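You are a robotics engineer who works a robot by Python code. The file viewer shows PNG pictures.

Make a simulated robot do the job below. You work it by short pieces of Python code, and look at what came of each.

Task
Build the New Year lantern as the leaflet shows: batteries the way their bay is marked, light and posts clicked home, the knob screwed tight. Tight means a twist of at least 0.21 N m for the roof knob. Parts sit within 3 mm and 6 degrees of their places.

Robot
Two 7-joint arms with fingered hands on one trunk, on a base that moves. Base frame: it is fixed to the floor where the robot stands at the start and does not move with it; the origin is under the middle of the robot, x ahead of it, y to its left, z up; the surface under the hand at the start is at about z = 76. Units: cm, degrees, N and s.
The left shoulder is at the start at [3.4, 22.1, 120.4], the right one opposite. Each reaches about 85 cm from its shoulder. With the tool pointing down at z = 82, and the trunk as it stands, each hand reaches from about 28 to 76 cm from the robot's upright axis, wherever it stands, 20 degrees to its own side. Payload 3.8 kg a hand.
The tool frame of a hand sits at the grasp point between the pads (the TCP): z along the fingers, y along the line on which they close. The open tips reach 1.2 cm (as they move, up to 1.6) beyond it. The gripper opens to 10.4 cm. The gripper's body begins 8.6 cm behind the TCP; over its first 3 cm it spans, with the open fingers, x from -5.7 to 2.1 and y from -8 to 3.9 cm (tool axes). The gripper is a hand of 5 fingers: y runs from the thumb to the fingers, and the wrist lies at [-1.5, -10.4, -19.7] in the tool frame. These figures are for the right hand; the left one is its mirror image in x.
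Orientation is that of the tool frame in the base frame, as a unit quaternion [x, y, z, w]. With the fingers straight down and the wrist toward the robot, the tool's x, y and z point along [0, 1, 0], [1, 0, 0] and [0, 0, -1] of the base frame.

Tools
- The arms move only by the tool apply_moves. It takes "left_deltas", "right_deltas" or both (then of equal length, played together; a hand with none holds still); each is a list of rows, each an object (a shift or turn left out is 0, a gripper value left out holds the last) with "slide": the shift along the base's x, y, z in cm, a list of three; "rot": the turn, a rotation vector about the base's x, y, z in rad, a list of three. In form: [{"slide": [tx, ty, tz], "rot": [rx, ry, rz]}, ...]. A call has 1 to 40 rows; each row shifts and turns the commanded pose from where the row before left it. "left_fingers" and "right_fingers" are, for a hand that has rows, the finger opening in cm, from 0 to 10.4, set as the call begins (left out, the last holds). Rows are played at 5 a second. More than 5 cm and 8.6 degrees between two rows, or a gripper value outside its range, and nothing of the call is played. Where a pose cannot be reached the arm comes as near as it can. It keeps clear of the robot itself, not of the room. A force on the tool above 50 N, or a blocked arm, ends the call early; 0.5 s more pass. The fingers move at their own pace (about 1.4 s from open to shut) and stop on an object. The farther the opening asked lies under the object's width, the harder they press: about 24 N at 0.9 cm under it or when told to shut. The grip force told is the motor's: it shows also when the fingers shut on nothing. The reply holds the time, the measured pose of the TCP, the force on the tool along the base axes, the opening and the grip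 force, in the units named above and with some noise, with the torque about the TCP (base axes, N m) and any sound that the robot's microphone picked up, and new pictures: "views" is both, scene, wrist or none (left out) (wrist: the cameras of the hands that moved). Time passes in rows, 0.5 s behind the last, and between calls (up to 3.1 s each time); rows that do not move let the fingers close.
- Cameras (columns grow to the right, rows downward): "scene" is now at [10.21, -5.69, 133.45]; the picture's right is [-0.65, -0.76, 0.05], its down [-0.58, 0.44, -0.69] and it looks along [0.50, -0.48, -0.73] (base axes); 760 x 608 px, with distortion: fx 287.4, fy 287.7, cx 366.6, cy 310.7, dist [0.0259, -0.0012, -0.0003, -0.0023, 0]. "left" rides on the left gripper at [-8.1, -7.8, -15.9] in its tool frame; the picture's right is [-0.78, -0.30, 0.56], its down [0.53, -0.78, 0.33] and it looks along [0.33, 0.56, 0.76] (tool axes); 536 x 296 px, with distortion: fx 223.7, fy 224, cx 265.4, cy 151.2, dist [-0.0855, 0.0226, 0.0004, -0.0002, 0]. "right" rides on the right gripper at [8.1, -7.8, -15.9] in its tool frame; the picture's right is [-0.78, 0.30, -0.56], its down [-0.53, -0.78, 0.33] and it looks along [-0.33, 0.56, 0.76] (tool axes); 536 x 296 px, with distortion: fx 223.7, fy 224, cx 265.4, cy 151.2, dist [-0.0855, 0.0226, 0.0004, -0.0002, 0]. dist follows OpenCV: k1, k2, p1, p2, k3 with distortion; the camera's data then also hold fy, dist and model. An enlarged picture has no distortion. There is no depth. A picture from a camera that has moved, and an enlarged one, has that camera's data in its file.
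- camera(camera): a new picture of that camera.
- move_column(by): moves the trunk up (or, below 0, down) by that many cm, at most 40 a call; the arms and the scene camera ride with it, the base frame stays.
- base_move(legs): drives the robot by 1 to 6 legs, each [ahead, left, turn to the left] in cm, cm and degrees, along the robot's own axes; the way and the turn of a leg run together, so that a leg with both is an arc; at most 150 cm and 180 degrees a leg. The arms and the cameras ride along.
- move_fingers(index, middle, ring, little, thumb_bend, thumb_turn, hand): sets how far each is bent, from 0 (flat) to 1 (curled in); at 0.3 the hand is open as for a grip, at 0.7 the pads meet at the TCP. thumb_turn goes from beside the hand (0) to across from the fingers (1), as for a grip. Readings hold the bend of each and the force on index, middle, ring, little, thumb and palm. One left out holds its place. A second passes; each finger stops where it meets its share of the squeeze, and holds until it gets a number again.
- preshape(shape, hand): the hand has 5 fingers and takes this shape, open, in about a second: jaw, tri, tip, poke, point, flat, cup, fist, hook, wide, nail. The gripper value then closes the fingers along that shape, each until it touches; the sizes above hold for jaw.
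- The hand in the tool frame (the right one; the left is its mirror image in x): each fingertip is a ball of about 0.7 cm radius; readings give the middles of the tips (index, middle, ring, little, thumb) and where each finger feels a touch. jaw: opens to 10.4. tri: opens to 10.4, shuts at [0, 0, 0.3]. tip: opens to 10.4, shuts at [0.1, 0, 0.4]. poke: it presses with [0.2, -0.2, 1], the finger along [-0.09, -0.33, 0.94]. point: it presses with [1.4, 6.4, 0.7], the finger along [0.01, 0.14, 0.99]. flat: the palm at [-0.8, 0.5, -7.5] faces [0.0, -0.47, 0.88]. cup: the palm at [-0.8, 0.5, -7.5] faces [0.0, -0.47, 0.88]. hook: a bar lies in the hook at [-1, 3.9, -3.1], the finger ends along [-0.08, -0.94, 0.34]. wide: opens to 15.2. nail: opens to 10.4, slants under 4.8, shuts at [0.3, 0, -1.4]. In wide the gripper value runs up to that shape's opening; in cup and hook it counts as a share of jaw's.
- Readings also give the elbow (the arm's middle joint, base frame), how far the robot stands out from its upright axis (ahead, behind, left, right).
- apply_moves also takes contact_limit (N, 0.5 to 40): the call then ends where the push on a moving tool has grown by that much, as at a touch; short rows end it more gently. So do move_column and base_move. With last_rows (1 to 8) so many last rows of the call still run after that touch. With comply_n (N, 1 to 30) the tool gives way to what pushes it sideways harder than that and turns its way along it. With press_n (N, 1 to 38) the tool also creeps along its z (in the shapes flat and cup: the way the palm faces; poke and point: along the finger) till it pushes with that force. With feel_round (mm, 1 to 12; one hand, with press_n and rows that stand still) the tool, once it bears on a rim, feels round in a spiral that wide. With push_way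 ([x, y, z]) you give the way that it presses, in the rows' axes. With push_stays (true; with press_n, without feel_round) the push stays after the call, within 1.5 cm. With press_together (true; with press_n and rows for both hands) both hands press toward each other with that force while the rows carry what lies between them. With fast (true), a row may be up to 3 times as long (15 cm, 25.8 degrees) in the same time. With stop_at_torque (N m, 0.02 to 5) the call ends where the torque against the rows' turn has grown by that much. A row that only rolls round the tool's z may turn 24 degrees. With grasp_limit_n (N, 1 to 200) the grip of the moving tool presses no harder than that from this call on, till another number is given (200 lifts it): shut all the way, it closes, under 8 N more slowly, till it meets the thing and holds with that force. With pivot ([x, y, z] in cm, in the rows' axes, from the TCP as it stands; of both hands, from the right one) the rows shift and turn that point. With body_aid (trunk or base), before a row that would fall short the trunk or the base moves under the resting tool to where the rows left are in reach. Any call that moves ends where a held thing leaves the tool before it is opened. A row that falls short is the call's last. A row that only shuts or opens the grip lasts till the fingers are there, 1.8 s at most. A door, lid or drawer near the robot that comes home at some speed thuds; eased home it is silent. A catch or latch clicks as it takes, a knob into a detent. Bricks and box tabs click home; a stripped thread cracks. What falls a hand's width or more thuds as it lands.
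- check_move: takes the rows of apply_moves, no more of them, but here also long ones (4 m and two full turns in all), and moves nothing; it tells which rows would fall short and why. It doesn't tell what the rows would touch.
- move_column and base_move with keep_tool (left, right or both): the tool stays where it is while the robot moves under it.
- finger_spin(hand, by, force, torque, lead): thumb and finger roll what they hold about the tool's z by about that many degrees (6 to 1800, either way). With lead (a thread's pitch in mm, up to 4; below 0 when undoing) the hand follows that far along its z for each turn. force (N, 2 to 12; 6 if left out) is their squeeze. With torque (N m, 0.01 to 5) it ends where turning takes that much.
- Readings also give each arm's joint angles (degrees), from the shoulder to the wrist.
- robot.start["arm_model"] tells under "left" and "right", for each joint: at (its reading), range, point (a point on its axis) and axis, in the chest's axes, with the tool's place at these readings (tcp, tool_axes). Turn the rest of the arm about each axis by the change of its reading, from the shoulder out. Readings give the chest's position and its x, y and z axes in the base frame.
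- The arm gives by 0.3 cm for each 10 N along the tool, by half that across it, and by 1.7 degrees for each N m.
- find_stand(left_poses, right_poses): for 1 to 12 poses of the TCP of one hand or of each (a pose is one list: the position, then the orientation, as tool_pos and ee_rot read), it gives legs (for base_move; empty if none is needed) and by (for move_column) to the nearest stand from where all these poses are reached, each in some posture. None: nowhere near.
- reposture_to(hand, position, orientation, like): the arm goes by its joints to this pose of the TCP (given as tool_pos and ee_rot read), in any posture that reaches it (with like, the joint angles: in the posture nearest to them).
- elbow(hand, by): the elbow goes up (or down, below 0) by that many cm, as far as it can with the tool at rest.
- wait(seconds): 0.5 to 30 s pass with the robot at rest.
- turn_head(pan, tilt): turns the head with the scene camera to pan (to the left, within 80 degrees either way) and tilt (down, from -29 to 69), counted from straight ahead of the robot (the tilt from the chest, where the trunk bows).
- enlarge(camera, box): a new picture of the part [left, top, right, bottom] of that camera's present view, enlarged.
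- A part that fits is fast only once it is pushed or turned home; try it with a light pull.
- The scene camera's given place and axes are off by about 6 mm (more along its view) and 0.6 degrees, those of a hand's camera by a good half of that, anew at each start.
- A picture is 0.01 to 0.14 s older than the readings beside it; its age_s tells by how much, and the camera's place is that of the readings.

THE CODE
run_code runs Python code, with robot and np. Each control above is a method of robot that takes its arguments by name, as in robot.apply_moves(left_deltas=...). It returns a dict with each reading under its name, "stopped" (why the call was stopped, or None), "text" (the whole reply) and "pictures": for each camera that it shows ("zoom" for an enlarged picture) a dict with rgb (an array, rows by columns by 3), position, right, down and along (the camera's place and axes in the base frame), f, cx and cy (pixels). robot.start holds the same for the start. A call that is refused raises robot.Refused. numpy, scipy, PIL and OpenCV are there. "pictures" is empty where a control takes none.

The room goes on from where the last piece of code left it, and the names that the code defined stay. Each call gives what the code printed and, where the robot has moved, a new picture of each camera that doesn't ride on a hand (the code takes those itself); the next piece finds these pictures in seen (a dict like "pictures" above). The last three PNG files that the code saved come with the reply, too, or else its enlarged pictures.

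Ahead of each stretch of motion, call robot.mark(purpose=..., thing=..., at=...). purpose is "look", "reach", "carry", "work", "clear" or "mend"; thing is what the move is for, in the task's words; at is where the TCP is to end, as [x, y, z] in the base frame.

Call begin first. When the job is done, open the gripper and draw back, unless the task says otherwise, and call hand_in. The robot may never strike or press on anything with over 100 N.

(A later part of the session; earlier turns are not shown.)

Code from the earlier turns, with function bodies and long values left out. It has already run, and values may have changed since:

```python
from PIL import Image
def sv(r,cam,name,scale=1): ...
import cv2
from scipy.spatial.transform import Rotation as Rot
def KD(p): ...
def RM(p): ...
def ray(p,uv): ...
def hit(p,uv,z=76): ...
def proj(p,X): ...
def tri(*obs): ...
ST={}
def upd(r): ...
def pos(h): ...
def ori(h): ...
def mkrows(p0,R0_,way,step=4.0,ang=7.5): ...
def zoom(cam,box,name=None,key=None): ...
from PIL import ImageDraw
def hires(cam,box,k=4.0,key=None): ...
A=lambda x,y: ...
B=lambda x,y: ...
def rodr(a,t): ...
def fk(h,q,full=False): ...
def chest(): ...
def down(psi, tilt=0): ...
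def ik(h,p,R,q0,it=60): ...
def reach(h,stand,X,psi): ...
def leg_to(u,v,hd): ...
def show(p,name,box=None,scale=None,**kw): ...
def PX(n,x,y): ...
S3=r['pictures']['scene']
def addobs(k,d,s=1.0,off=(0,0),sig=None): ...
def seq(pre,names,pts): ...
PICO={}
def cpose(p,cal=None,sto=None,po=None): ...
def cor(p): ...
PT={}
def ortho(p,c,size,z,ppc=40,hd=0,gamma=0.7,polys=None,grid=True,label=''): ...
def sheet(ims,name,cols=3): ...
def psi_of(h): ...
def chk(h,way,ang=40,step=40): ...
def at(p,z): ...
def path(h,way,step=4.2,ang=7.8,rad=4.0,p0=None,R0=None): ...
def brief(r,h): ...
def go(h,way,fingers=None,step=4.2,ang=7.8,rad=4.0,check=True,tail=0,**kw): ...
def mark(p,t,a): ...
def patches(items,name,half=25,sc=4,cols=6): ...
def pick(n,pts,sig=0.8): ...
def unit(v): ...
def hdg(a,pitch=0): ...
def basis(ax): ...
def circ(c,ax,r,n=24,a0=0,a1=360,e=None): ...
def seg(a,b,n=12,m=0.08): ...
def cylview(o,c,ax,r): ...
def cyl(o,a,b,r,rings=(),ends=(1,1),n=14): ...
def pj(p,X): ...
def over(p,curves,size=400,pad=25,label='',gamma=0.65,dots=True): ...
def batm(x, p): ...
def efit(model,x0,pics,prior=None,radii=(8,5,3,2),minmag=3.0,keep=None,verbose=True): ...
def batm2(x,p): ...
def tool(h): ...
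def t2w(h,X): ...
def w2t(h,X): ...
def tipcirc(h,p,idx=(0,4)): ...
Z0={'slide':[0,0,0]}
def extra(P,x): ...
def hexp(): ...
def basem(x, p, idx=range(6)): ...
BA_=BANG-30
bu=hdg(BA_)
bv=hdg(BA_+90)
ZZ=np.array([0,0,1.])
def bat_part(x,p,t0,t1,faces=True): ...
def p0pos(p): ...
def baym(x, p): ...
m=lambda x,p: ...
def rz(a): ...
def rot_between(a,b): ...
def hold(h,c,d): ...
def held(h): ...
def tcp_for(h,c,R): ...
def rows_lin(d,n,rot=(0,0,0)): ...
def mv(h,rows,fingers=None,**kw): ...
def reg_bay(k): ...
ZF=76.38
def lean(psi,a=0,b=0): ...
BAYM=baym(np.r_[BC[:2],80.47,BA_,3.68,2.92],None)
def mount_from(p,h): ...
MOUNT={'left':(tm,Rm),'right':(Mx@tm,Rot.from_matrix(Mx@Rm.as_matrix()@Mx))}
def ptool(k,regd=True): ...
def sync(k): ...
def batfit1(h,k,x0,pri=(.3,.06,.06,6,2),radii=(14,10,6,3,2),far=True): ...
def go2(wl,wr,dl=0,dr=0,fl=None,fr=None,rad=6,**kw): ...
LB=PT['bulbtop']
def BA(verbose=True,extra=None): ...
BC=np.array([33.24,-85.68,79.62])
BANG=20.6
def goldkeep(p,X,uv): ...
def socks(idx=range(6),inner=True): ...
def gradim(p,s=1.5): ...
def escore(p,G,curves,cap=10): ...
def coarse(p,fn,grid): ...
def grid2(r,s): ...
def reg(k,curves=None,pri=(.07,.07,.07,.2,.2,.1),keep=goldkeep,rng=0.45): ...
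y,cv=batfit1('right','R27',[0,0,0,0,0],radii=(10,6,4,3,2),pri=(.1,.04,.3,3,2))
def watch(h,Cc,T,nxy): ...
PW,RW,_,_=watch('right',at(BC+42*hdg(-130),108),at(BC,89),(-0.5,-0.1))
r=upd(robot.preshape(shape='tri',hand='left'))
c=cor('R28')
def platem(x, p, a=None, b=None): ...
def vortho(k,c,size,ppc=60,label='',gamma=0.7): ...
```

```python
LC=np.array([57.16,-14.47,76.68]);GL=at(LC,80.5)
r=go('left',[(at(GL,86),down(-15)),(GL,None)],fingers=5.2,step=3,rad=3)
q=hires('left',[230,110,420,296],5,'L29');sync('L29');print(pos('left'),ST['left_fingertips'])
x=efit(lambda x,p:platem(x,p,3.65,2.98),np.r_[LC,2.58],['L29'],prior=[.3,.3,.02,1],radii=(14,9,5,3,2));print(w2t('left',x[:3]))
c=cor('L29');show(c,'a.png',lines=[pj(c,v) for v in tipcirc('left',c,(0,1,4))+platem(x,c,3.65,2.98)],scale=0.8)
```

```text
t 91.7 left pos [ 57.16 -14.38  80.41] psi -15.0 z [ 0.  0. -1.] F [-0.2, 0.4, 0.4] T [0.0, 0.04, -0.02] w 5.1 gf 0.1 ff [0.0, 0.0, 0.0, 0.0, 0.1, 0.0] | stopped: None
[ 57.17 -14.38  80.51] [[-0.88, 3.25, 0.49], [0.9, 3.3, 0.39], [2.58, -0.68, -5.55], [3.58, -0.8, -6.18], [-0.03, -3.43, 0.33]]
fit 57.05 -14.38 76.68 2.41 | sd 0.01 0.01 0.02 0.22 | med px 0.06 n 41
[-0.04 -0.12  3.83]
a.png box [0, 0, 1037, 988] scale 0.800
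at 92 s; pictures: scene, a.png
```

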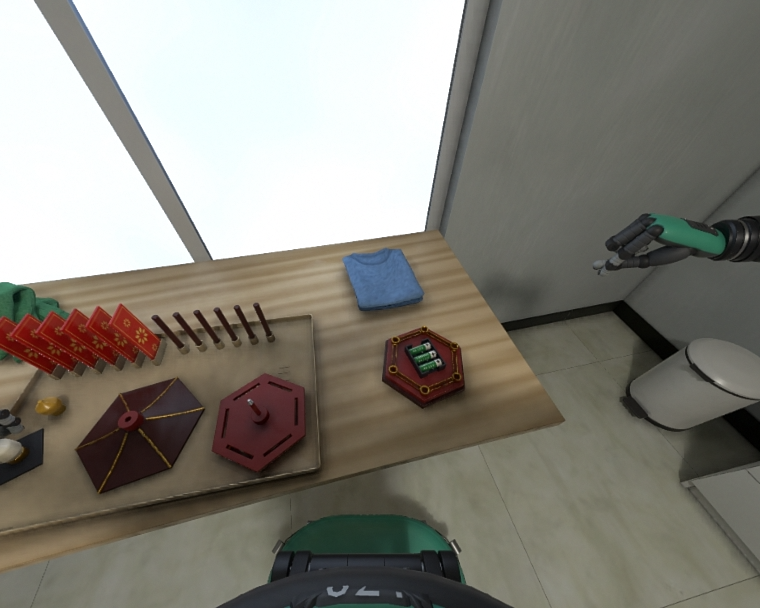

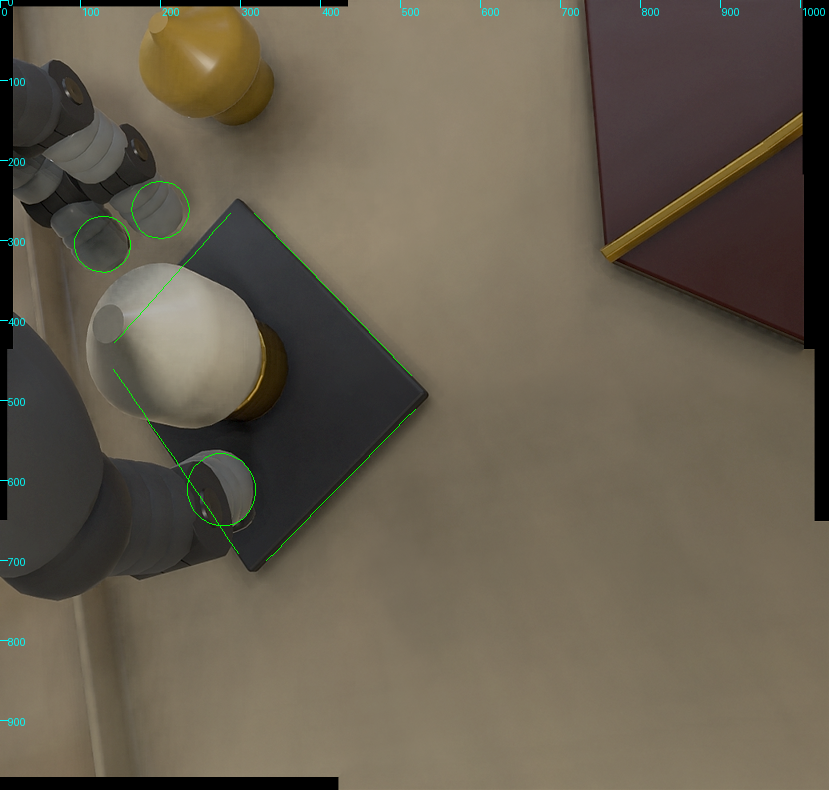

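```python
r=mv('left',[Z0]*3,fingers=0,grasp_limit_n=18);print(ST['left_touch'],ST['left_fingertips'])
q=hires('left',[230,110,420,296],5,'L30');sync('L30')
x=efit(lambda x,p:platem(x,p,3.65,2.98),np.r_[t2w('left',[-0.04,-0.1,3.8])[:2],76.68,2.58],['L30'],prior=[.3,.3,.02,2],radii=(14,9,5,3,2));print(w2t('left',x[:3]))
assert 2.5<ST['left_grip_width']<3.8
hold('left',x[:3],hdg(x[3]));Rt=rz(BA_-x[3])*ori('left');PL=tcp_for('left',at(BC,82.0),Rt)
mark('carry','light',PL-[0,0,1.3])
r=go('left',[(at(pos('left'),89),None),([51,-42,93],None),([43,-70,93],Rt),(at(PL,92),None),(PL,None)],rad=8);print(ST['left_touch'])
q=hires('left',[230,60,460,296],5,'L31');reg('L31');q=hires('right',[85,130,195,215],6,'R31');reg('R31');p=hires('scene',[365,310,490,412],6,'S31');reg('S31')
c,d=held('left');x0=np.r_[c,np.degrees(np.arctan2(d[1],d[0]))]
sheet([over(k,platem(x0,None,3.65,2.98)+socks(inner=False),600) for k in('L31','R31','S31')],'a.png',2)
```

```text
t 93.6 left pos [ 57.19 -14.35  80.41] psi -15.0 z [ 0.  0. -1.] F [0.4, -0.3, -0.1] T [-0.01, 0.0, -0.04] w 2.58 gf 13.4 ff [6.5, 5.0, 0.0, 0.0, 11.7, 0.1] | stopped: None
[[-0.69, 1.44, 0.42], [0.59, 1.4, 0.45], None, None, [-0.13, -1.71, 0.32]] [[-0.99, 1.94, 0.4], [0.78, 1.81, 0.37], [2.49, -0.69, -6.11], [3.6, -0.81, -6.61], [0.01, -2.19, 0.29]]
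fit 57.08 -14.44 76.68 2.66 | sd 0.01 0.01 0.02 0.23 | med px 0.03 n 40
[-0.13 -0.11  3.82]
t 98.8 left pos [ 33.23 -85.74  85.68] psi -27.3 z [-0.  0. -1.] F [0.2, 0.0, -1.0] T [-0.04, 0.03, 0.0] w 2.35 gf 18.1 ff [10.3, 7.8, 0.0, 0.1, 16.9, 0.1] | stopped: None
[[-0.86, 1.59, 0.35], [0.61, 1.39, 0.46], None, None, [-0.21, -1.53, 0.28]]
L31 reg fit 0.03 -0.01 0.02 -0.00 -0.10 -0.01 | sd 0.06 0.06 0.04 0.02 0.03 0.02 | med px 0.23 n 162
R31 reg fit -0.01 -0.09 0.05 0.36 0.19 0.07 | sd 0.05 0.06 0.05 0.05 0.05 0.06 | med px 0.26 n 174
S31 reg fit 0.01 0.02 0.03 0.13 -0.00 -0.06 | sd 0.06 0.06 0.06 0.07 0.07 0.07 | med px 0.23 n 119
at 99 s; pictures: scene, a.png
```

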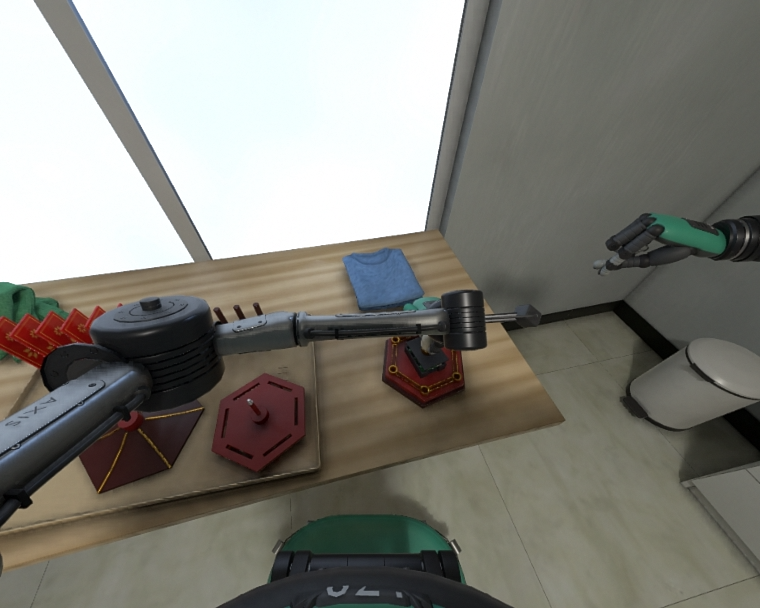

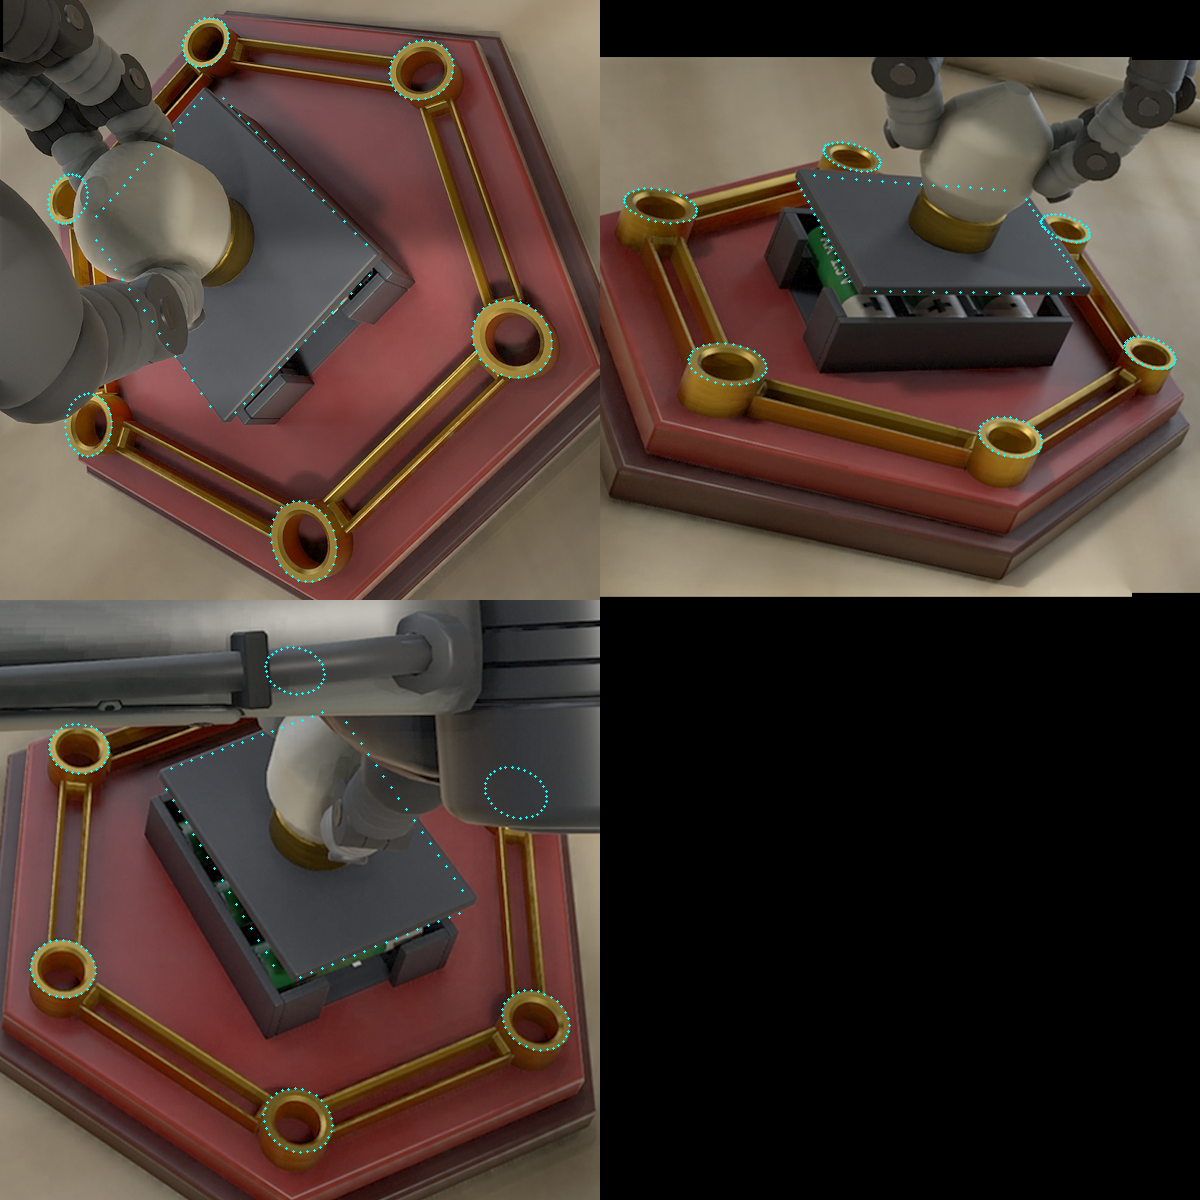

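```python
def pose6(x): return np.array(x[:3]),rz(x[3])*Rot.from_rotvec(np.radians([x[4],x[5],0]))
def prism(o,c,R,poly,th,n=16,both=False):
    """outline of a flat prism with top face poly (local xy), seen from o"""
    C=c+R.apply(np.c_[poly,np.zeros(len(poly))]);dn=R.apply([0,0,-th]);out=[]
    for i in range(len(C)):
        a,b=C[i],C[(i+1)%len(C)];nrm=unit((a+b)/2-c);vis=(o-(a+b)/2)@nrm>0
        out.append(seg(a+dn*vis,b+dn*vis,n))
    return out
def lightm(x,p):
    c,R=pose6(x);a,b=x[6],x[7];return prism(p['position'],c,R,np.array([[a,b],[-a,b],[-a,-b],[a,-b]]),x[8])
ks=['L31','R31','S31']
xl=efit(lightm,np.r_[x0,0,0,3.65,2.95,0.28],ks,prior=[.3,.3,.3,3,4,4,.05,.05,.05],radii=(14,9,6,4,2),minmag=1.5)
print((xl[:3]-BC)@bu,(xl[:3]-BC)@bv,xl[3]-BA_)
xy=efit(baym,np.r_[BC[:2],80.4,BA_,3.65,2.92],['L7','L8','R24','R28','S21'],prior=[.05,.05,.2,.3,.1,.1],radii=(7,4,3,2),minmag=1.5)
sheet([over(k,lightm(xl,cor(k)),600) for k in ks],'a.png',2)
```

```text
fit 33.18 -85.82 81.99 -7.51 1.29 0.27 3.66 2.96 0.28 | sd 0.02 0.01 0.02 0.23 0.35 0.45 0.02 0.01 0.03 | med px 0.28 n 174
-0.033632939148064527 -0.14601735845236344 1.8847338447053268
fit 33.22 -85.70 80.45 -9.37 3.72 2.92 | sd 0.04 0.01 0.01 0.10 0.05 0.01 | med px 0.68 n 474
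at 99 s; pictures: a.png
```

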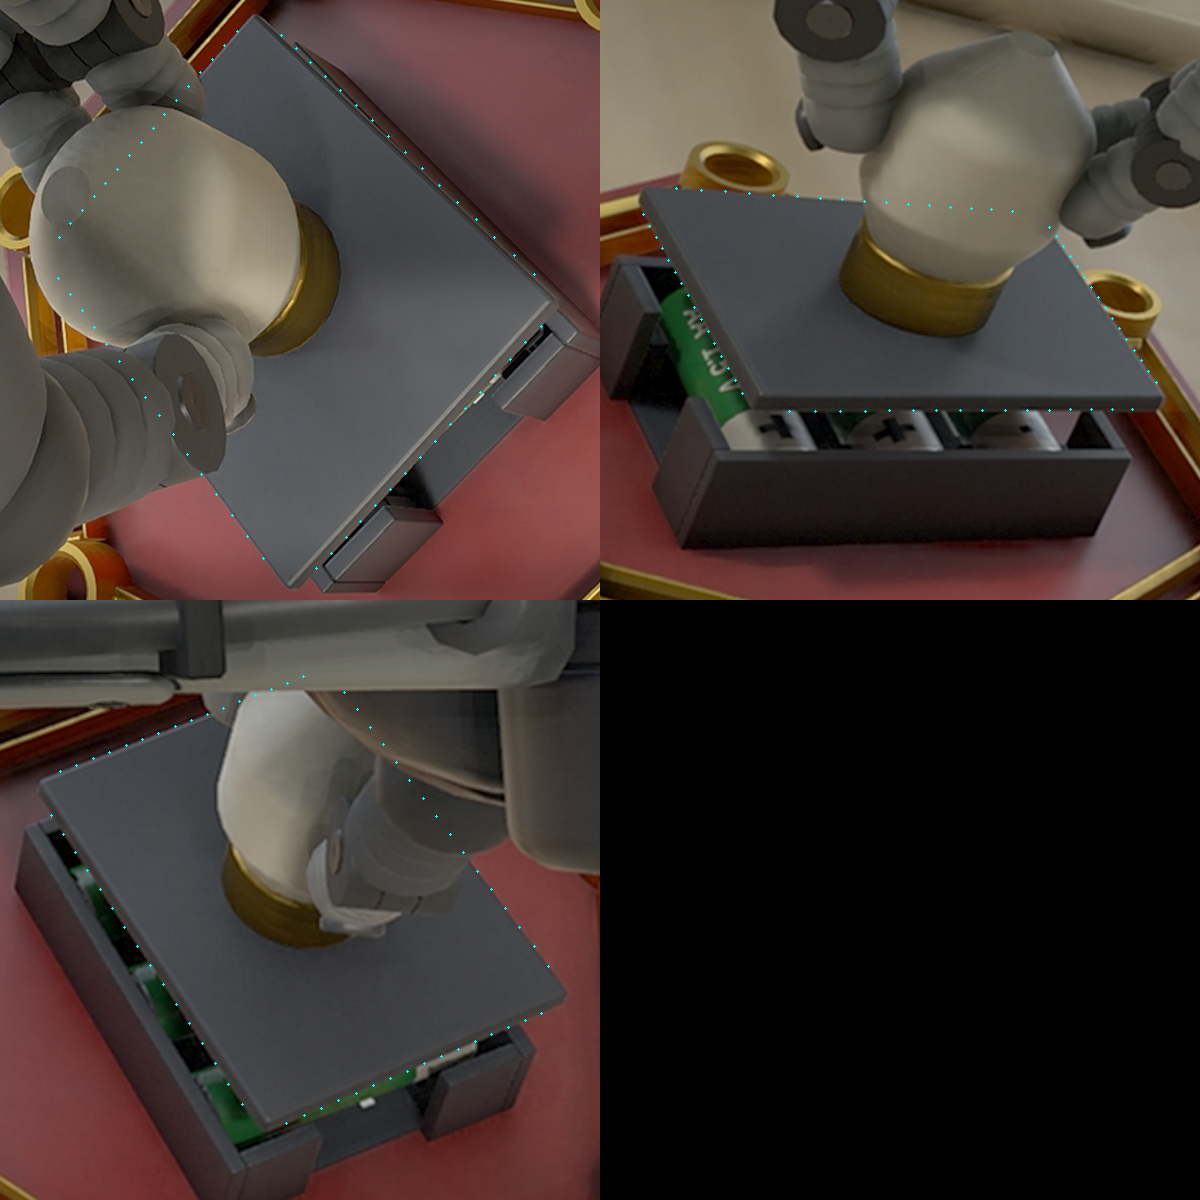

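```python
def align(h,c,R,ct,Rt,n):
    D=Rt*R.inv();p1=np.array(ct)+D.apply(pos(h)-c);return rows_lin(p1-pos(h),n,D.as_rotvec())
c,R=pose6(xl)
r=mv('left',align('left',c,R,at(BC,81.3)+[-0.01,-0.01,0],rz(BA_),3)+[Z0])
mark('work','light',at(BC,84.5))
r=mv('left',[Z0]*10,press_n=15);print(ST['left_touch'])
q=hires('left',[230,60,460,296],5,'L32');reg('L32');q=hires('right',[85,130,195,215],6,'R32');reg('R32');p=hires('scene',[365,310,490,412],6,'S32');reg('S32')
ks=['L32','R32','S32']
xl=efit(lightm,np.r_[BC[:2],80.8,BA_,0,0,3.66,2.96,0.28],ks,prior=[.3,.3,.3,3,4,4,.01,.01,.01],radii=(14,9,6,4,2),minmag=1.5)
sheet([over(k,lightm(xl,cor(k)),600,pad=50) for k in ks[1:]],'a.png',2)
```

```text
t 100.0 left pos [ 33.52 -85.56  84.99] psi -29.2 z [ 0.   -0.02 -1.  ] F [0.6, 0.0, 0.1] T [-0.02, 0.02, 0.02] w 2.35 gf 18.2 ff [10.3, 7.8, 0.0, 0.0, 16.9, 0.1] | stopped: None
t 102.2 left pos [ 33.19 -85.55  84.31] psi -29.1 z [ 0.   -0.02 -1.  ] F [-1.6, 2.7, 15.9] T [0.06, 0.01, 0.05] w 2.42 gf 17.9 ff [10.6, 10.7, 0.1, 0.0, 21.0, 0.0] | stopped: None
   > heard: snap
[[-0.6, 1.41, 0.38], [0.55, 1.48, 0.56], None, None, [-0.1, -1.7, 0.32]]
L32 reg fit 0.03 -0.01 0.03 0.07 0.02 -0.07 | sd 0.06 0.06 0.04 0.02 0.03 0.02 | med px 0.25 n 165
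R32 reg fit -0.01 -0.06 0.00 0.28 0.07 0.01 | sd 0.05 0.05 0.05 0.05 0.05 0.06 | med px 0.26 n 167
S32 reg fit 0.01 0.01 0.02 0.12 0.00 -0.06 | sd 0.06 0.06 0.06 0.07 0.07 0.07 | med px 0.24 n 90
fit 33.23 -85.64 80.94 -8.49 -2.60 0.70 3.66 2.96 0.28 | sd 0.02 0.01 0.02 0.27 0.34 0.35 0.01 0.01 0.01 | med px 0.51 n 167
at 102 s; pictures: scene, a.png
```

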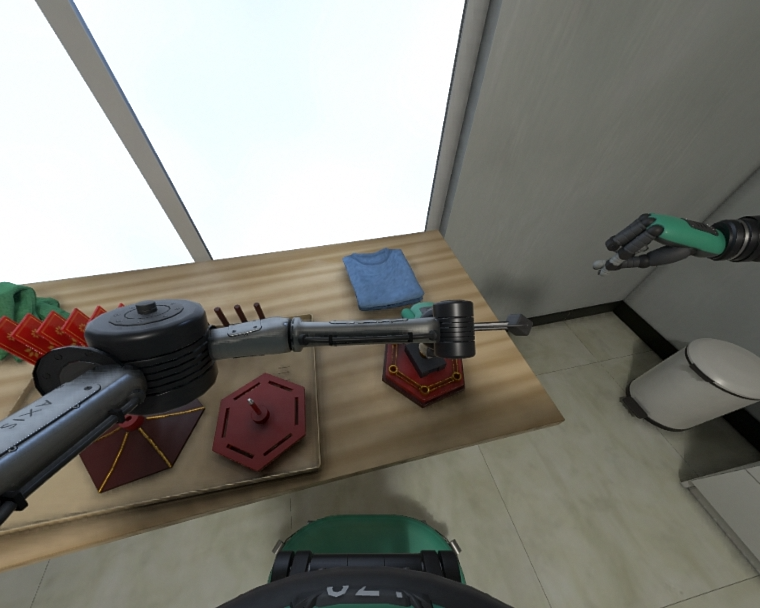

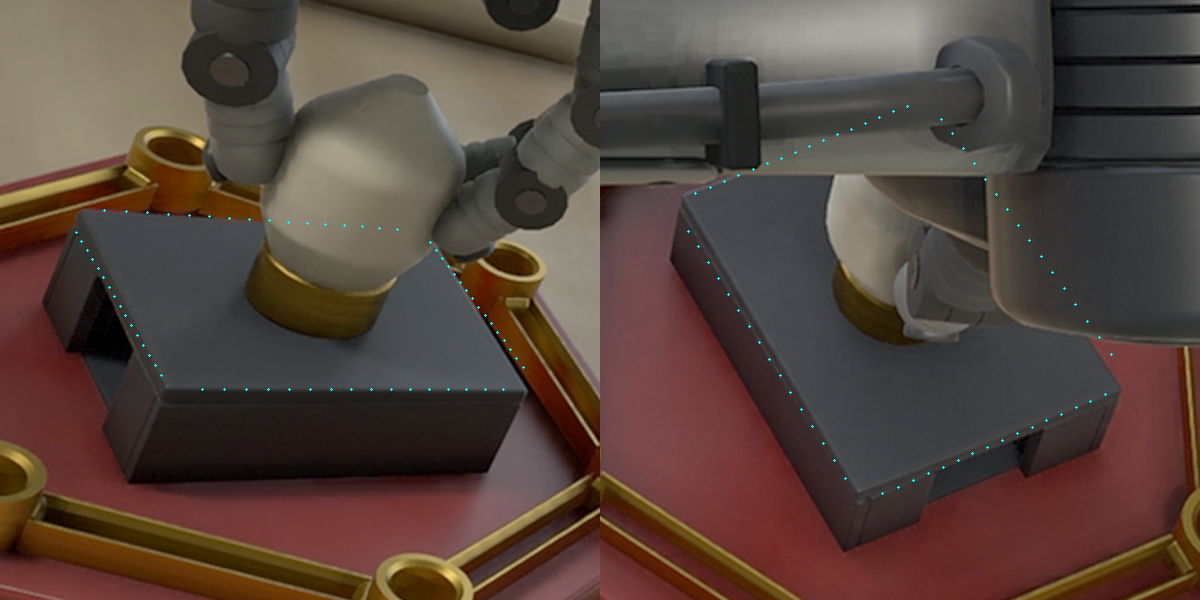

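```python
q=hires('right',[90,90,215,190],6,'R33');PICO['R33']=PICO['R32'];sync('L32')
sheet([vortho('R33',t2w('left',[0,0,-3]),(20,14),50),vortho('R33',t2w('left',[3.5,2,-3]),(10,14),50)],'a.png',2)
c=cor('R33');print(w2t('left',c['position']))
def postm(x,p,t0=0.18,t1=1.0):  # top xyz, tilt x, tilt y (deg), radius
    d=unit([np.tan(np.radians(x[3])),np.tan(np.radians(x[4])),1]);a=x[:3]-d*12.5
    return cyl(p['position'],a+d*12.5*t0,a+d*12.5*t1,x[5],ends=(0,0),n=24)
for i in range(1,7):
    x=efit(postm,np.r_[PT['post%d'%i],0,0,0.55],['L3','R21','S3'] if i>2 else ['L3','L2','S3'],prior=[.1,.1,.001,2,2,.05],radii=(4,3,2))
```

```text
[-42.15  -7.86 -22.75]
fit 65.05 -42.19 88.93 0.39 0.07 0.57 | sd 0.05 0.02 0.00 0.53 0.15 0.01 | med px 0.25 n 144
fit 63.54 -45.69 88.94 0.20 0.06 0.58 | sd 0.05 0.01 0.00 0.49 0.14 0.01 | med px 0.28 n 144
fit 62.13 -49.21 88.94 0.20 -0.08 0.58 | sd 0.03 0.02 0.00 0.31 0.17 0.00 | med px 0.51 n 144
fit 60.65 -52.74 88.94 0.20 -0.05 0.59 | sd 0.03 0.01 0.00 0.27 0.13 0.00 | med px 0.52 n 144
fit 59.17 -56.27 88.94 0.27 -0.15 0.59 | sd 0.03 0.01 0.00 0.26 0.11 0.00 | med px 0.52 n 144
fit 57.71 -59.78 88.94 0.10 -0.26 0.56 | sd 0.02 0.01 0.00 0.24 0.14 0.01 | med px 0.54 n 144
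at 102 s; pictures: a.png
```

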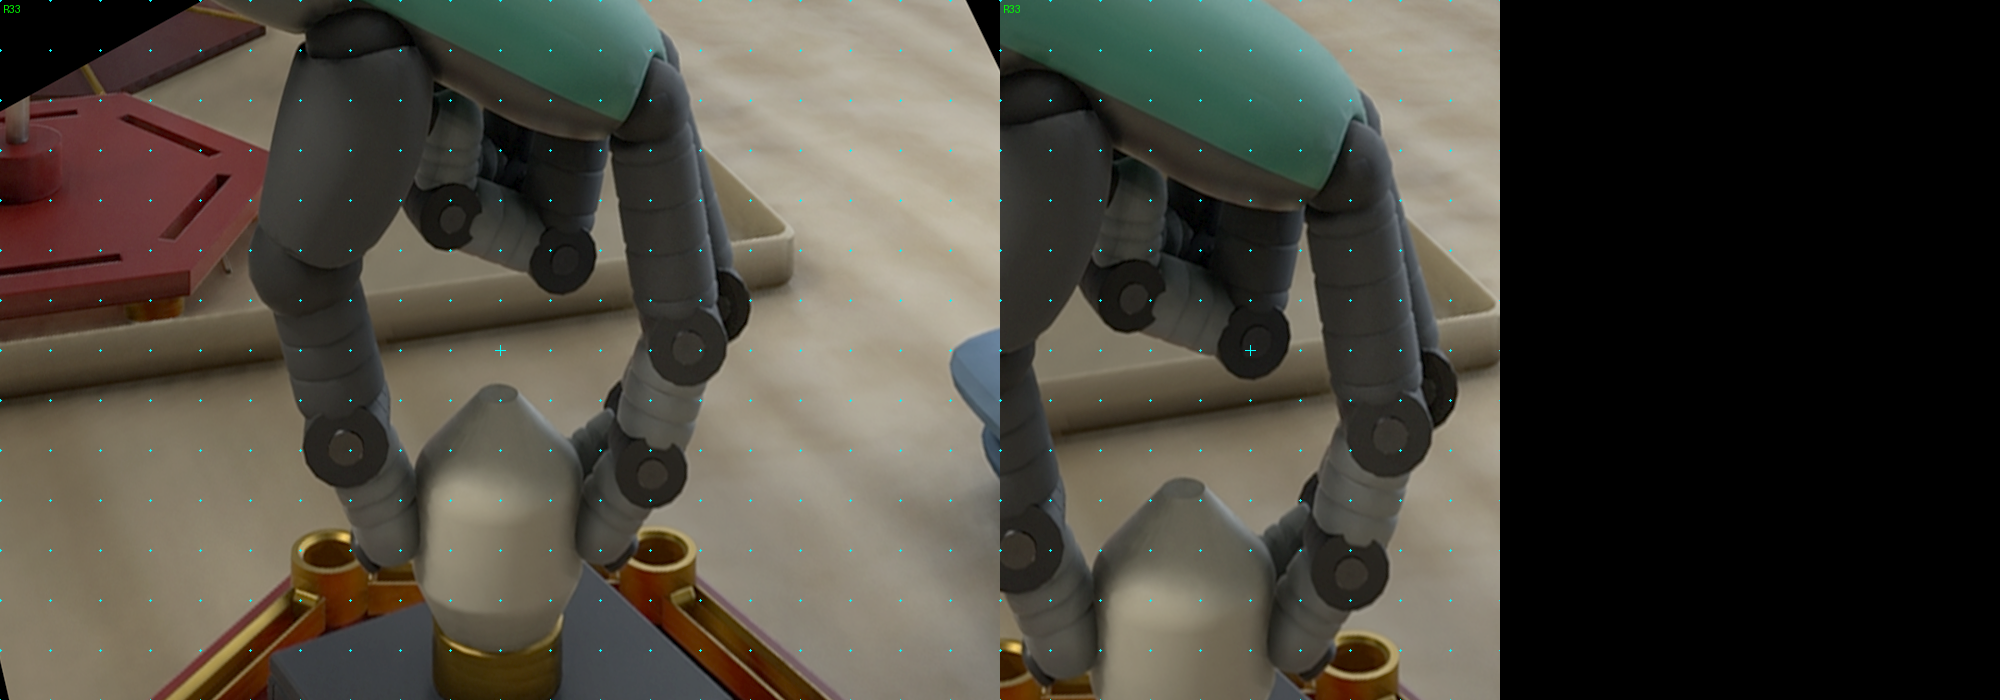

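```python
POST={1:[65.05,-42.19],2:[63.56,-45.70],3:[62.11,-49.22],4:[60.64,-52.74],5:[59.17,-56.27],6:[57.70,-59.78]};ZPT=88.93;PLEN=ZPT-ZF;PR=0.575
mark('clear','light',at(BC,90))
r=mv('left',[Z0,{'slide':[0,0,0.4]},{'slide':[0,0,1.6]}],fingers=4.6)
G=at(POST[6],88.0);mark('reach','post',G)
r=go('left',[(at(BC,93),None),(at(G,95),down(-23)),(at(G,90.8),None)],fingers=3.0,rad=5)
q=hires('left',[230,110,420,296],5,'L34');sync('L34');print(pos('left'),ST['left_fingertips'])
def posttop(x,p): return [circ(x[:3],ZZ,0.46,24,0,345)]+postm(np.r_[x[:3],0,0,PR],p,0.25,0.97)
x=efit(posttop,at(POST[6],ZPT),['L34'],prior=[.3,.3,.02],radii=(14,9,5,3,2));print(w2t('left',x[:3]))
c=cor('L34');show(c,'a.png',lines=[pj(c,v) for v in tipcirc('left',c,(0,1,4))+posttop(x,c)],scale=0.8)
p=hires('scene',[365,310,490,412],6,'S34');show(p,'b.png',scale=1.0)
```

```text
t 104.3 left pos [ 33.3  -85.44  85.49] psi -29.1 z [-0.   -0.02 -1.  ] F [-0.6, 0.4, -0.1] T [0.0, -0.01, -0.01] w 4.65 gf 0.1 ff [0.0, 0.0, 0.0, 0.0, 0.0, 0.0] | stopped: None
t 107.3 left pos [ 57.75 -59.74  90.75] psi -23.1 z [ 0.  0. -1.] F [0.7, 0.6, -0.4] T [-0.02, 0.0, -0.02] w 2.98 gf 0.1 ff [0.0, 0.0, 0.0, 0.0, 0.0, 0.1] | stopped: None
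[ 57.84 -59.68  90.74] [[-0.85, 2.19, 0.38], [0.9, 2.22, 0.41], [2.47, -0.74, -5.57], [3.63, -0.91, -6.26], [0.02, -2.28, 0.31]]
fit 57.69 -59.61 88.93 | sd 0.02 0.01 0.02 | med px 0.53 n 72
[-0.   -0.17  1.81]
a.png box [0, 0, 1037, 988] scale 0.800
b.png box [0, 0, 760, 613] scale 1.000
at 107 s; pictures: scene, a.png, b.png
```

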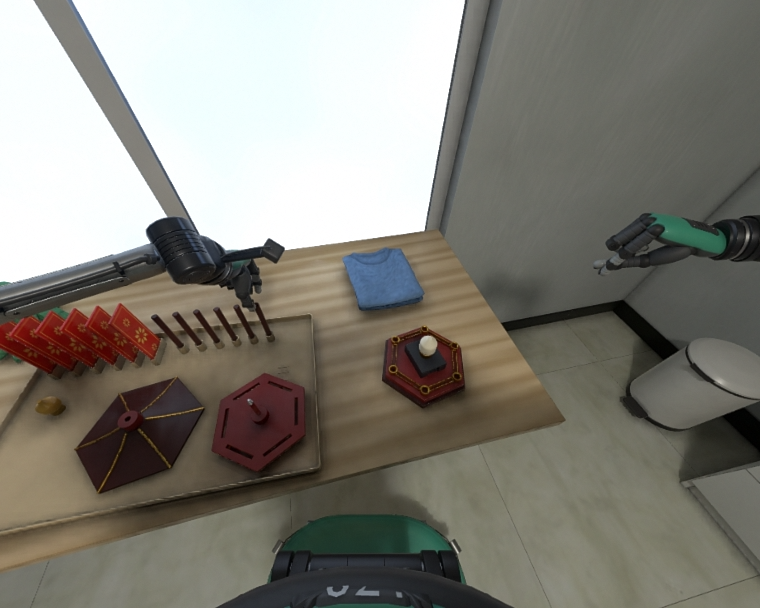

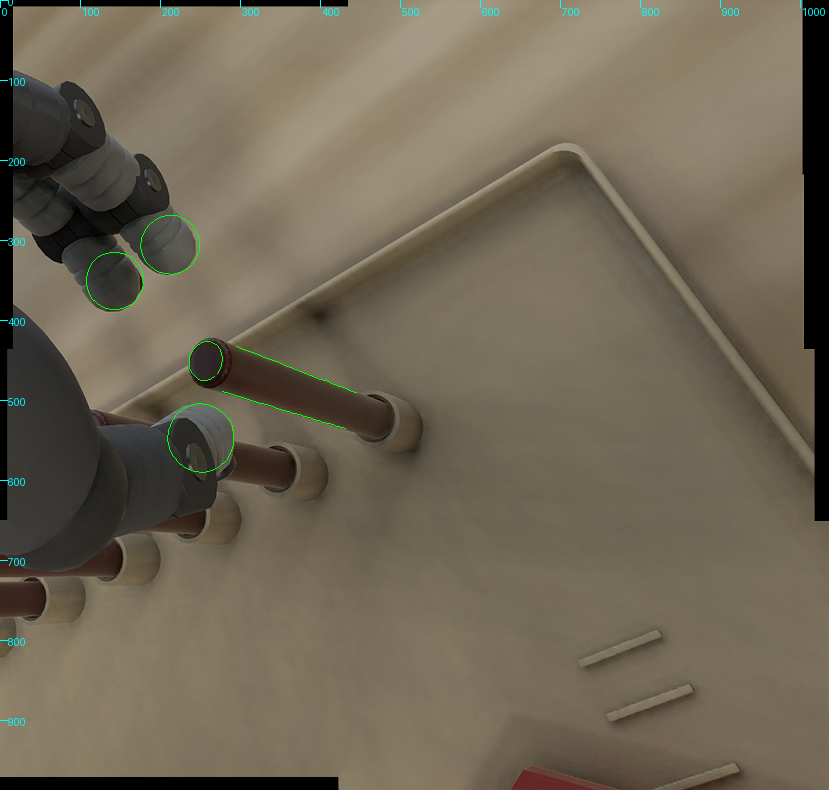

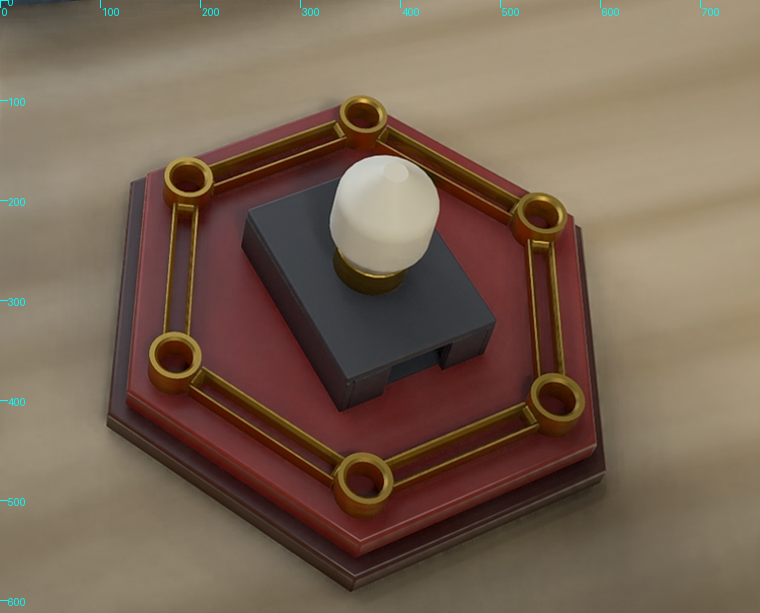

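```python
r=mv('left',rows_lin(ori('left').apply([0,-0.18,2.75]),3))
r=mv('left',[Z0]*5,fingers=0,grasp_limit_n=16);print(ST['left_touch'],ST['left_fingertips'])
q=hires('left',[230,110,420,296],5,'L35');sync('L35')
q=hires('right',[130,50,240,150],6,'R35');PICO['R35']=PICO['R32']
x=efit(lambda x,p:postm(np.r_[x,PR],p,0.2,0.8),np.r_[POST[6],ZPT,0,0],['L35','R35'],prior=[.3,.3,.001,3,3],radii=(10,6,3,2));print(w2t('left',x[:3]))
sheet([over(k,postm(np.r_[x,PR],cor(k),0,1),600,pad=80) for k in('L35','R35')],'a.png',2)
```

```text
t 108.5 left pos [ 57.68 -59.61  87.96] psi -23.1 z [ 0.01  0.   -1.  ] F [-1.3, 0.0, 0.4] T [0.0, -0.01, 0.03] w 2.98 gf 0.0 ff [0.1, 0.0, 0.0, 0.1, 0.0, 0.0] | stopped: None
t 110.9 left pos [ 57.68 -59.65  88.01] psi -23.1 z [ 0.  0. -1.] F [-0.9, -0.6, 0.0] T [-0.02, 0.02, -0.01] w 0.11 gf 10.6 ff [9.4, 3.8, 0.0, 0.0, 8.0, 0.0] | stopped: None
[[-0.64, 0.7, 0.39], [0.46, 0.22, -0.04], None, None, [0.01, -0.27, 0.31]] [[-0.88, 1.06, 0.41], [1.02, 0.0, 0.07], [2.48, -0.67, -6.38], [3.59, -0.54, -6.9], [0.18, -0.75, 0.2]]
fit 57.57 -60.09 88.93 -0.54 -1.97 | sd 0.11 0.05 0.00 1.08 0.46 | med px 0.33 n 96
[-0.35  0.05 -1.  ]
at 111 s; pictures: scene, a.png
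```

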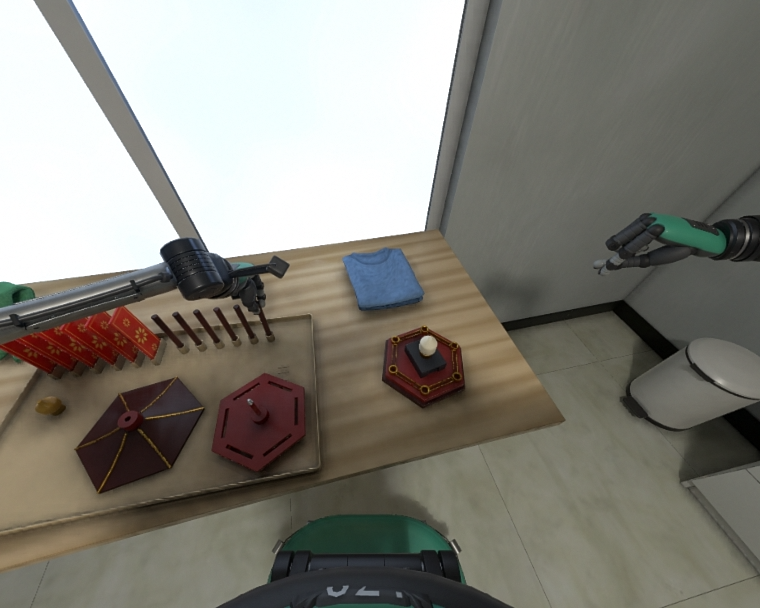

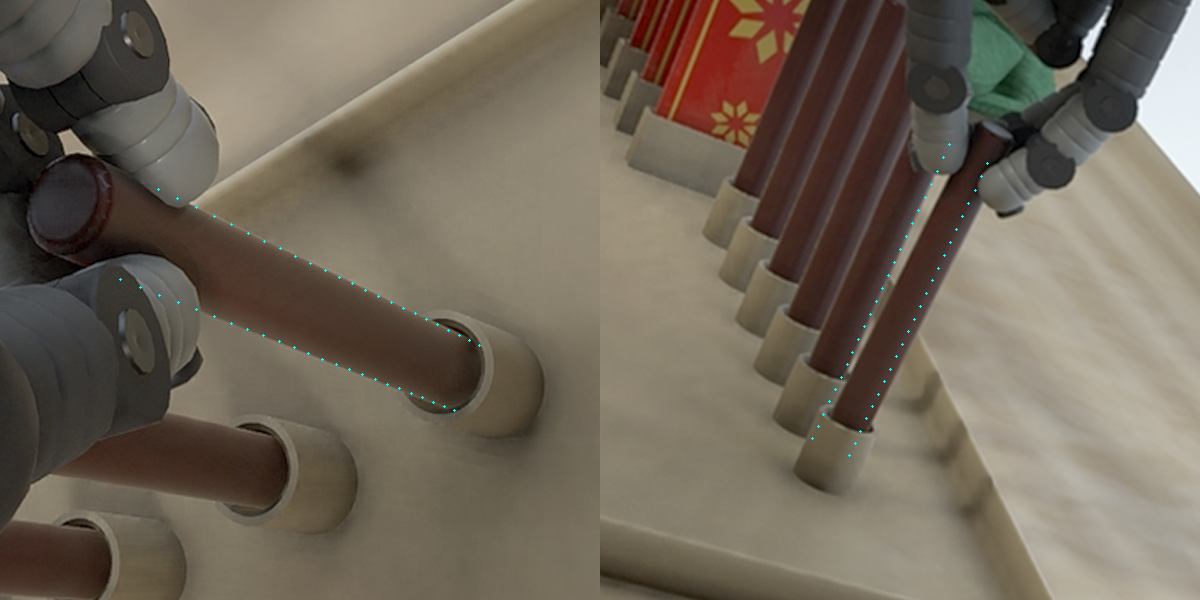

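```python
def sock(i,z=None): c=BC+7.5*hdg(BANG+60*i);return c if z is None else at(c,z)
S=sock(4);mark('carry','post',at(S,90))
r=go('left',[(at(pos('left'),93),None),(at(pos('left'),99)+[-3,-4,0],None),(at(S,100),down(-50)),(at(S,93.0),None)],rad=4);print(ST['left_touch'],ST['left_fingertips'])
def looks(n,boxL=[230,110,420,296],boxR=[85,70,215,215],boxS=[365,290,490,412]):
    hires('left',boxL,5,'L%s'%n);hires('right',boxR,6,'R%s'%n);hires('scene',boxS,6,'S%s'%n)
    for c in 'RSL': reg(c+str(n))
    return ['L%s'%n,'R%s'%n,'S%s'%n]
ks=looks(36)
def postb(x,p,t0=0.0,t1=0.85,end=True):  # bottom xyz, tilt x, tilt y
    d=unit([np.tan(np.radians(x[3])),np.tan(np.radians(x[4])),1]);a=np.array(x[:3]);o=p['position']
    out=cyl(o,a+d*(0.15+PLEN*t0),a+d*PLEN*t1,PR,ends=(0,0),n=30)
    if end:
        e1,e2,al=cylview(o,a,d,PR);out.append(circ(a+0.04*d,d,PR-0.04,10,-al+25,al-25,(e1,e2)))
    return out
x0=np.r_[t2w('left',[0,0.2,11.6]),0,0]
sheet([over(k,postb(x0,cor(k))+socks([4]),600,pad=60) for k in ks],'a.png',2)
```

```text
t 114.4 left pos [ 32.03 -93.29  93.18] psi -49.7 z [ 0.  0. -1.] F [-0.5, -0.2, -0.9] T [0.0, -0.03, -0.02] w 0.02 gf 11.1 ff [9.1, 8.0, 0.1, 0.0, 8.5, 0.0] | stopped: None
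[[-0.65, 0.89, 0.44], [0.35, 0.3, 0.02], None, None, [0.04, -0.04, 0.18]] [[-0.98, 1.03, 0.54], [0.85, -0.18, 0.12], [2.51, -0.4, -6.58], [3.69, -0.45, -7.11], [-0.03, -0.49, 0.2]]
R36 reg fit -0.00 -0.08 0.03 0.26 0.18 0.03 | sd 0.05 0.05 0.05 0.05 0.05 0.06 | med px 0.25 n 180
S36 reg fit 0.02 0.03 0.05 0.14 -0.03 -0.09 | sd 0.06 0.06 0.05 0.07 0.06 0.06 | med px 0.24 n 180
L36 reg fit -0.01 0.01 0.06 0.19 -0.17 -0.11 | sd 0.07 0.07 0.05 0.03 0.04 0.04 | med px 0.23 n 120
at 114 s; pictures: scene, a.png
```

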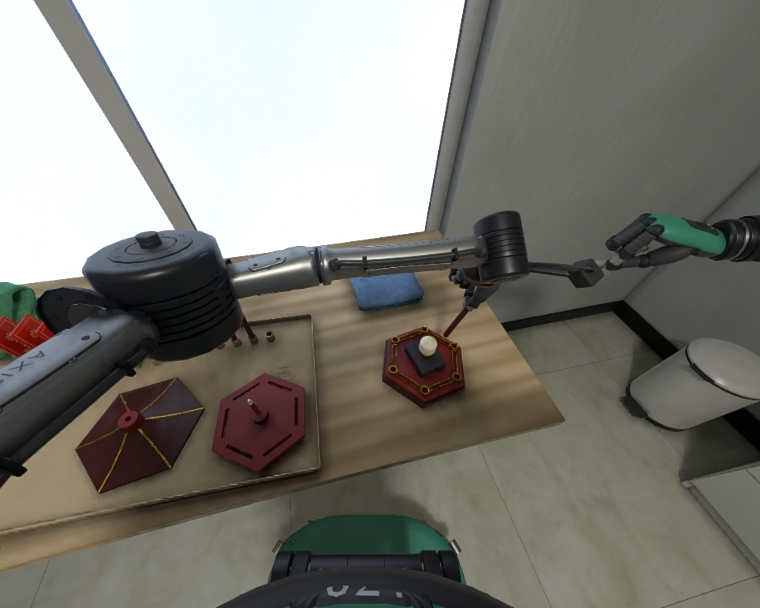

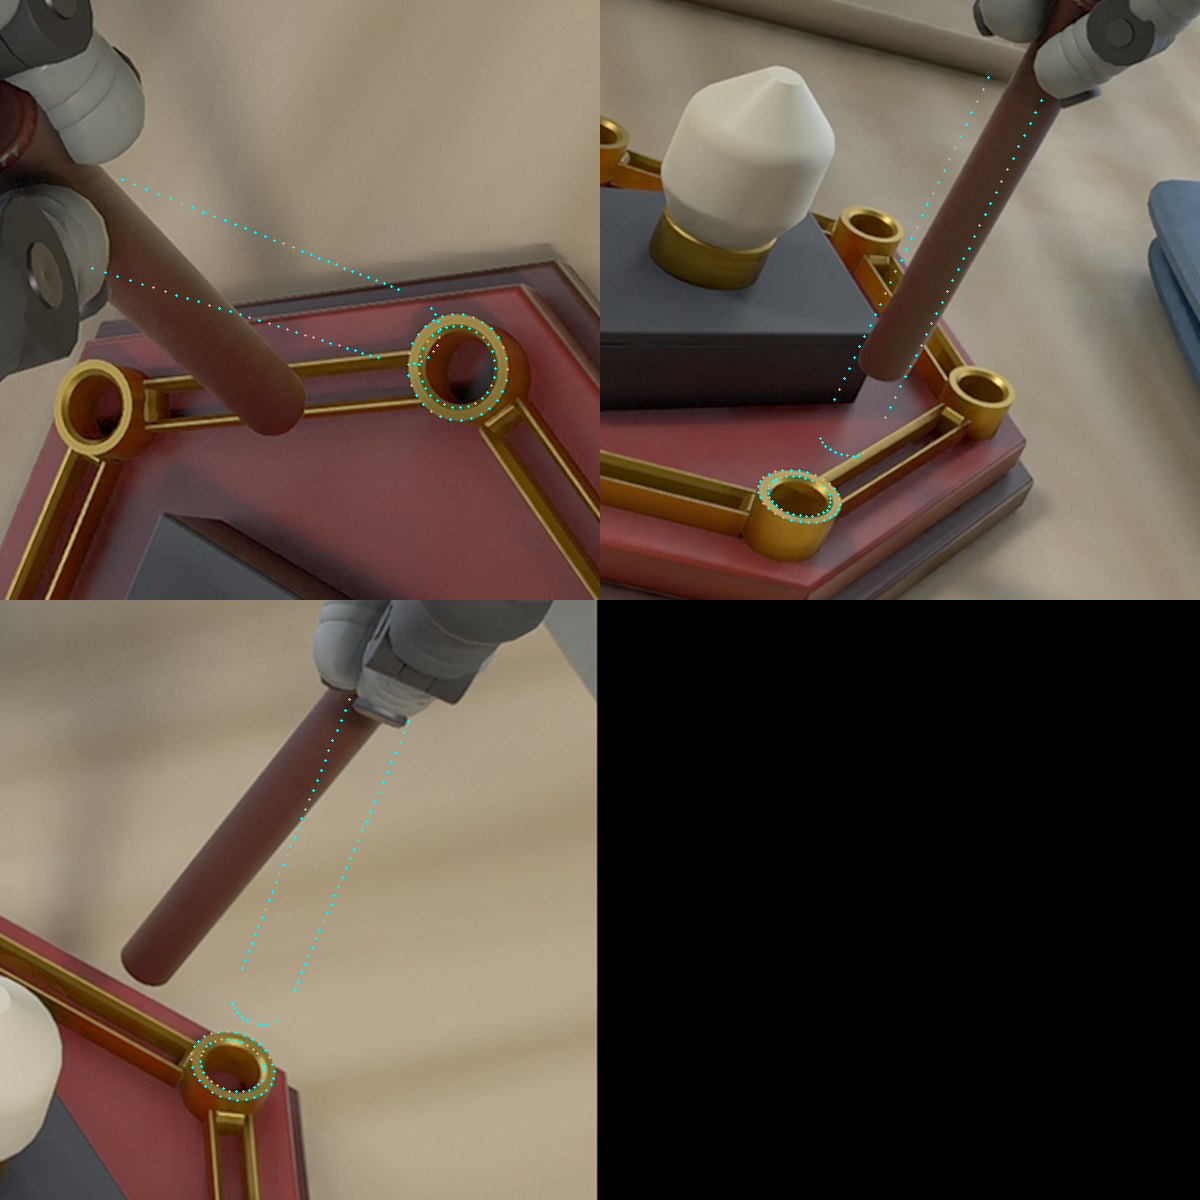

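```python
def postfit(ks,pivot,Lb,rng=24,show_=True,si=None):
    ps=[cor(k) for k in ks];Gs=[gradim(p) for p in ps];best=(-1,None)
    for st,rg,c0 in((2,rng,(0,0)),(0.5,2,None)):
        c0=c0 or best[1]
        for g in grid2(rg,st):
            t=(c0[0]+g[0],c0[1]+g[1]);d=unit([np.tan(np.radians(t[0])),np.tan(np.radians(t[1])),1]);x=np.r_[pivot-d*Lb,t]
            s=sum(escore(p,G,postb(x,p,0,0.8,False)) for p,G in zip(ps,Gs))
            if s>best[0]:best=(s,t,x)
    x=efit(lambda x,p:postb(x,p,0,0.8),best[2],ps,prior=[.5,.5,.3,3,3],radii=(14,9,6,4,2))
    if show_: sheet([over(p,postb(x,p)+(socks([si]) if si is not None else []),500,pad=40) for p in ps],'a.png',3)
    return x
x=postfit(ks,t2w('left',[-0.15,0.4,0.25]),11.4,si=4)
d=unit([np.tan(np.radians(x[3])),np.tan(np.radians(x[4])),1]);print('bottom in tool',w2t('left',x[:3]),'top',w2t('left',x[:3]+d*PLEN),'axis',ori('left').inv().apply(-d))
```

```text
fit 34.05 -91.64 82.07 -8.36 -11.38 | sd 0.02 0.01 0.03 0.16 0.14 | med px 0.28 n 209
bottom in tool [ 2.55  0.06 11.02] top [-0.41  0.74 -1.15] axis [ 0.24 -0.05  0.97]
at 114 s; pictures: a.png
```

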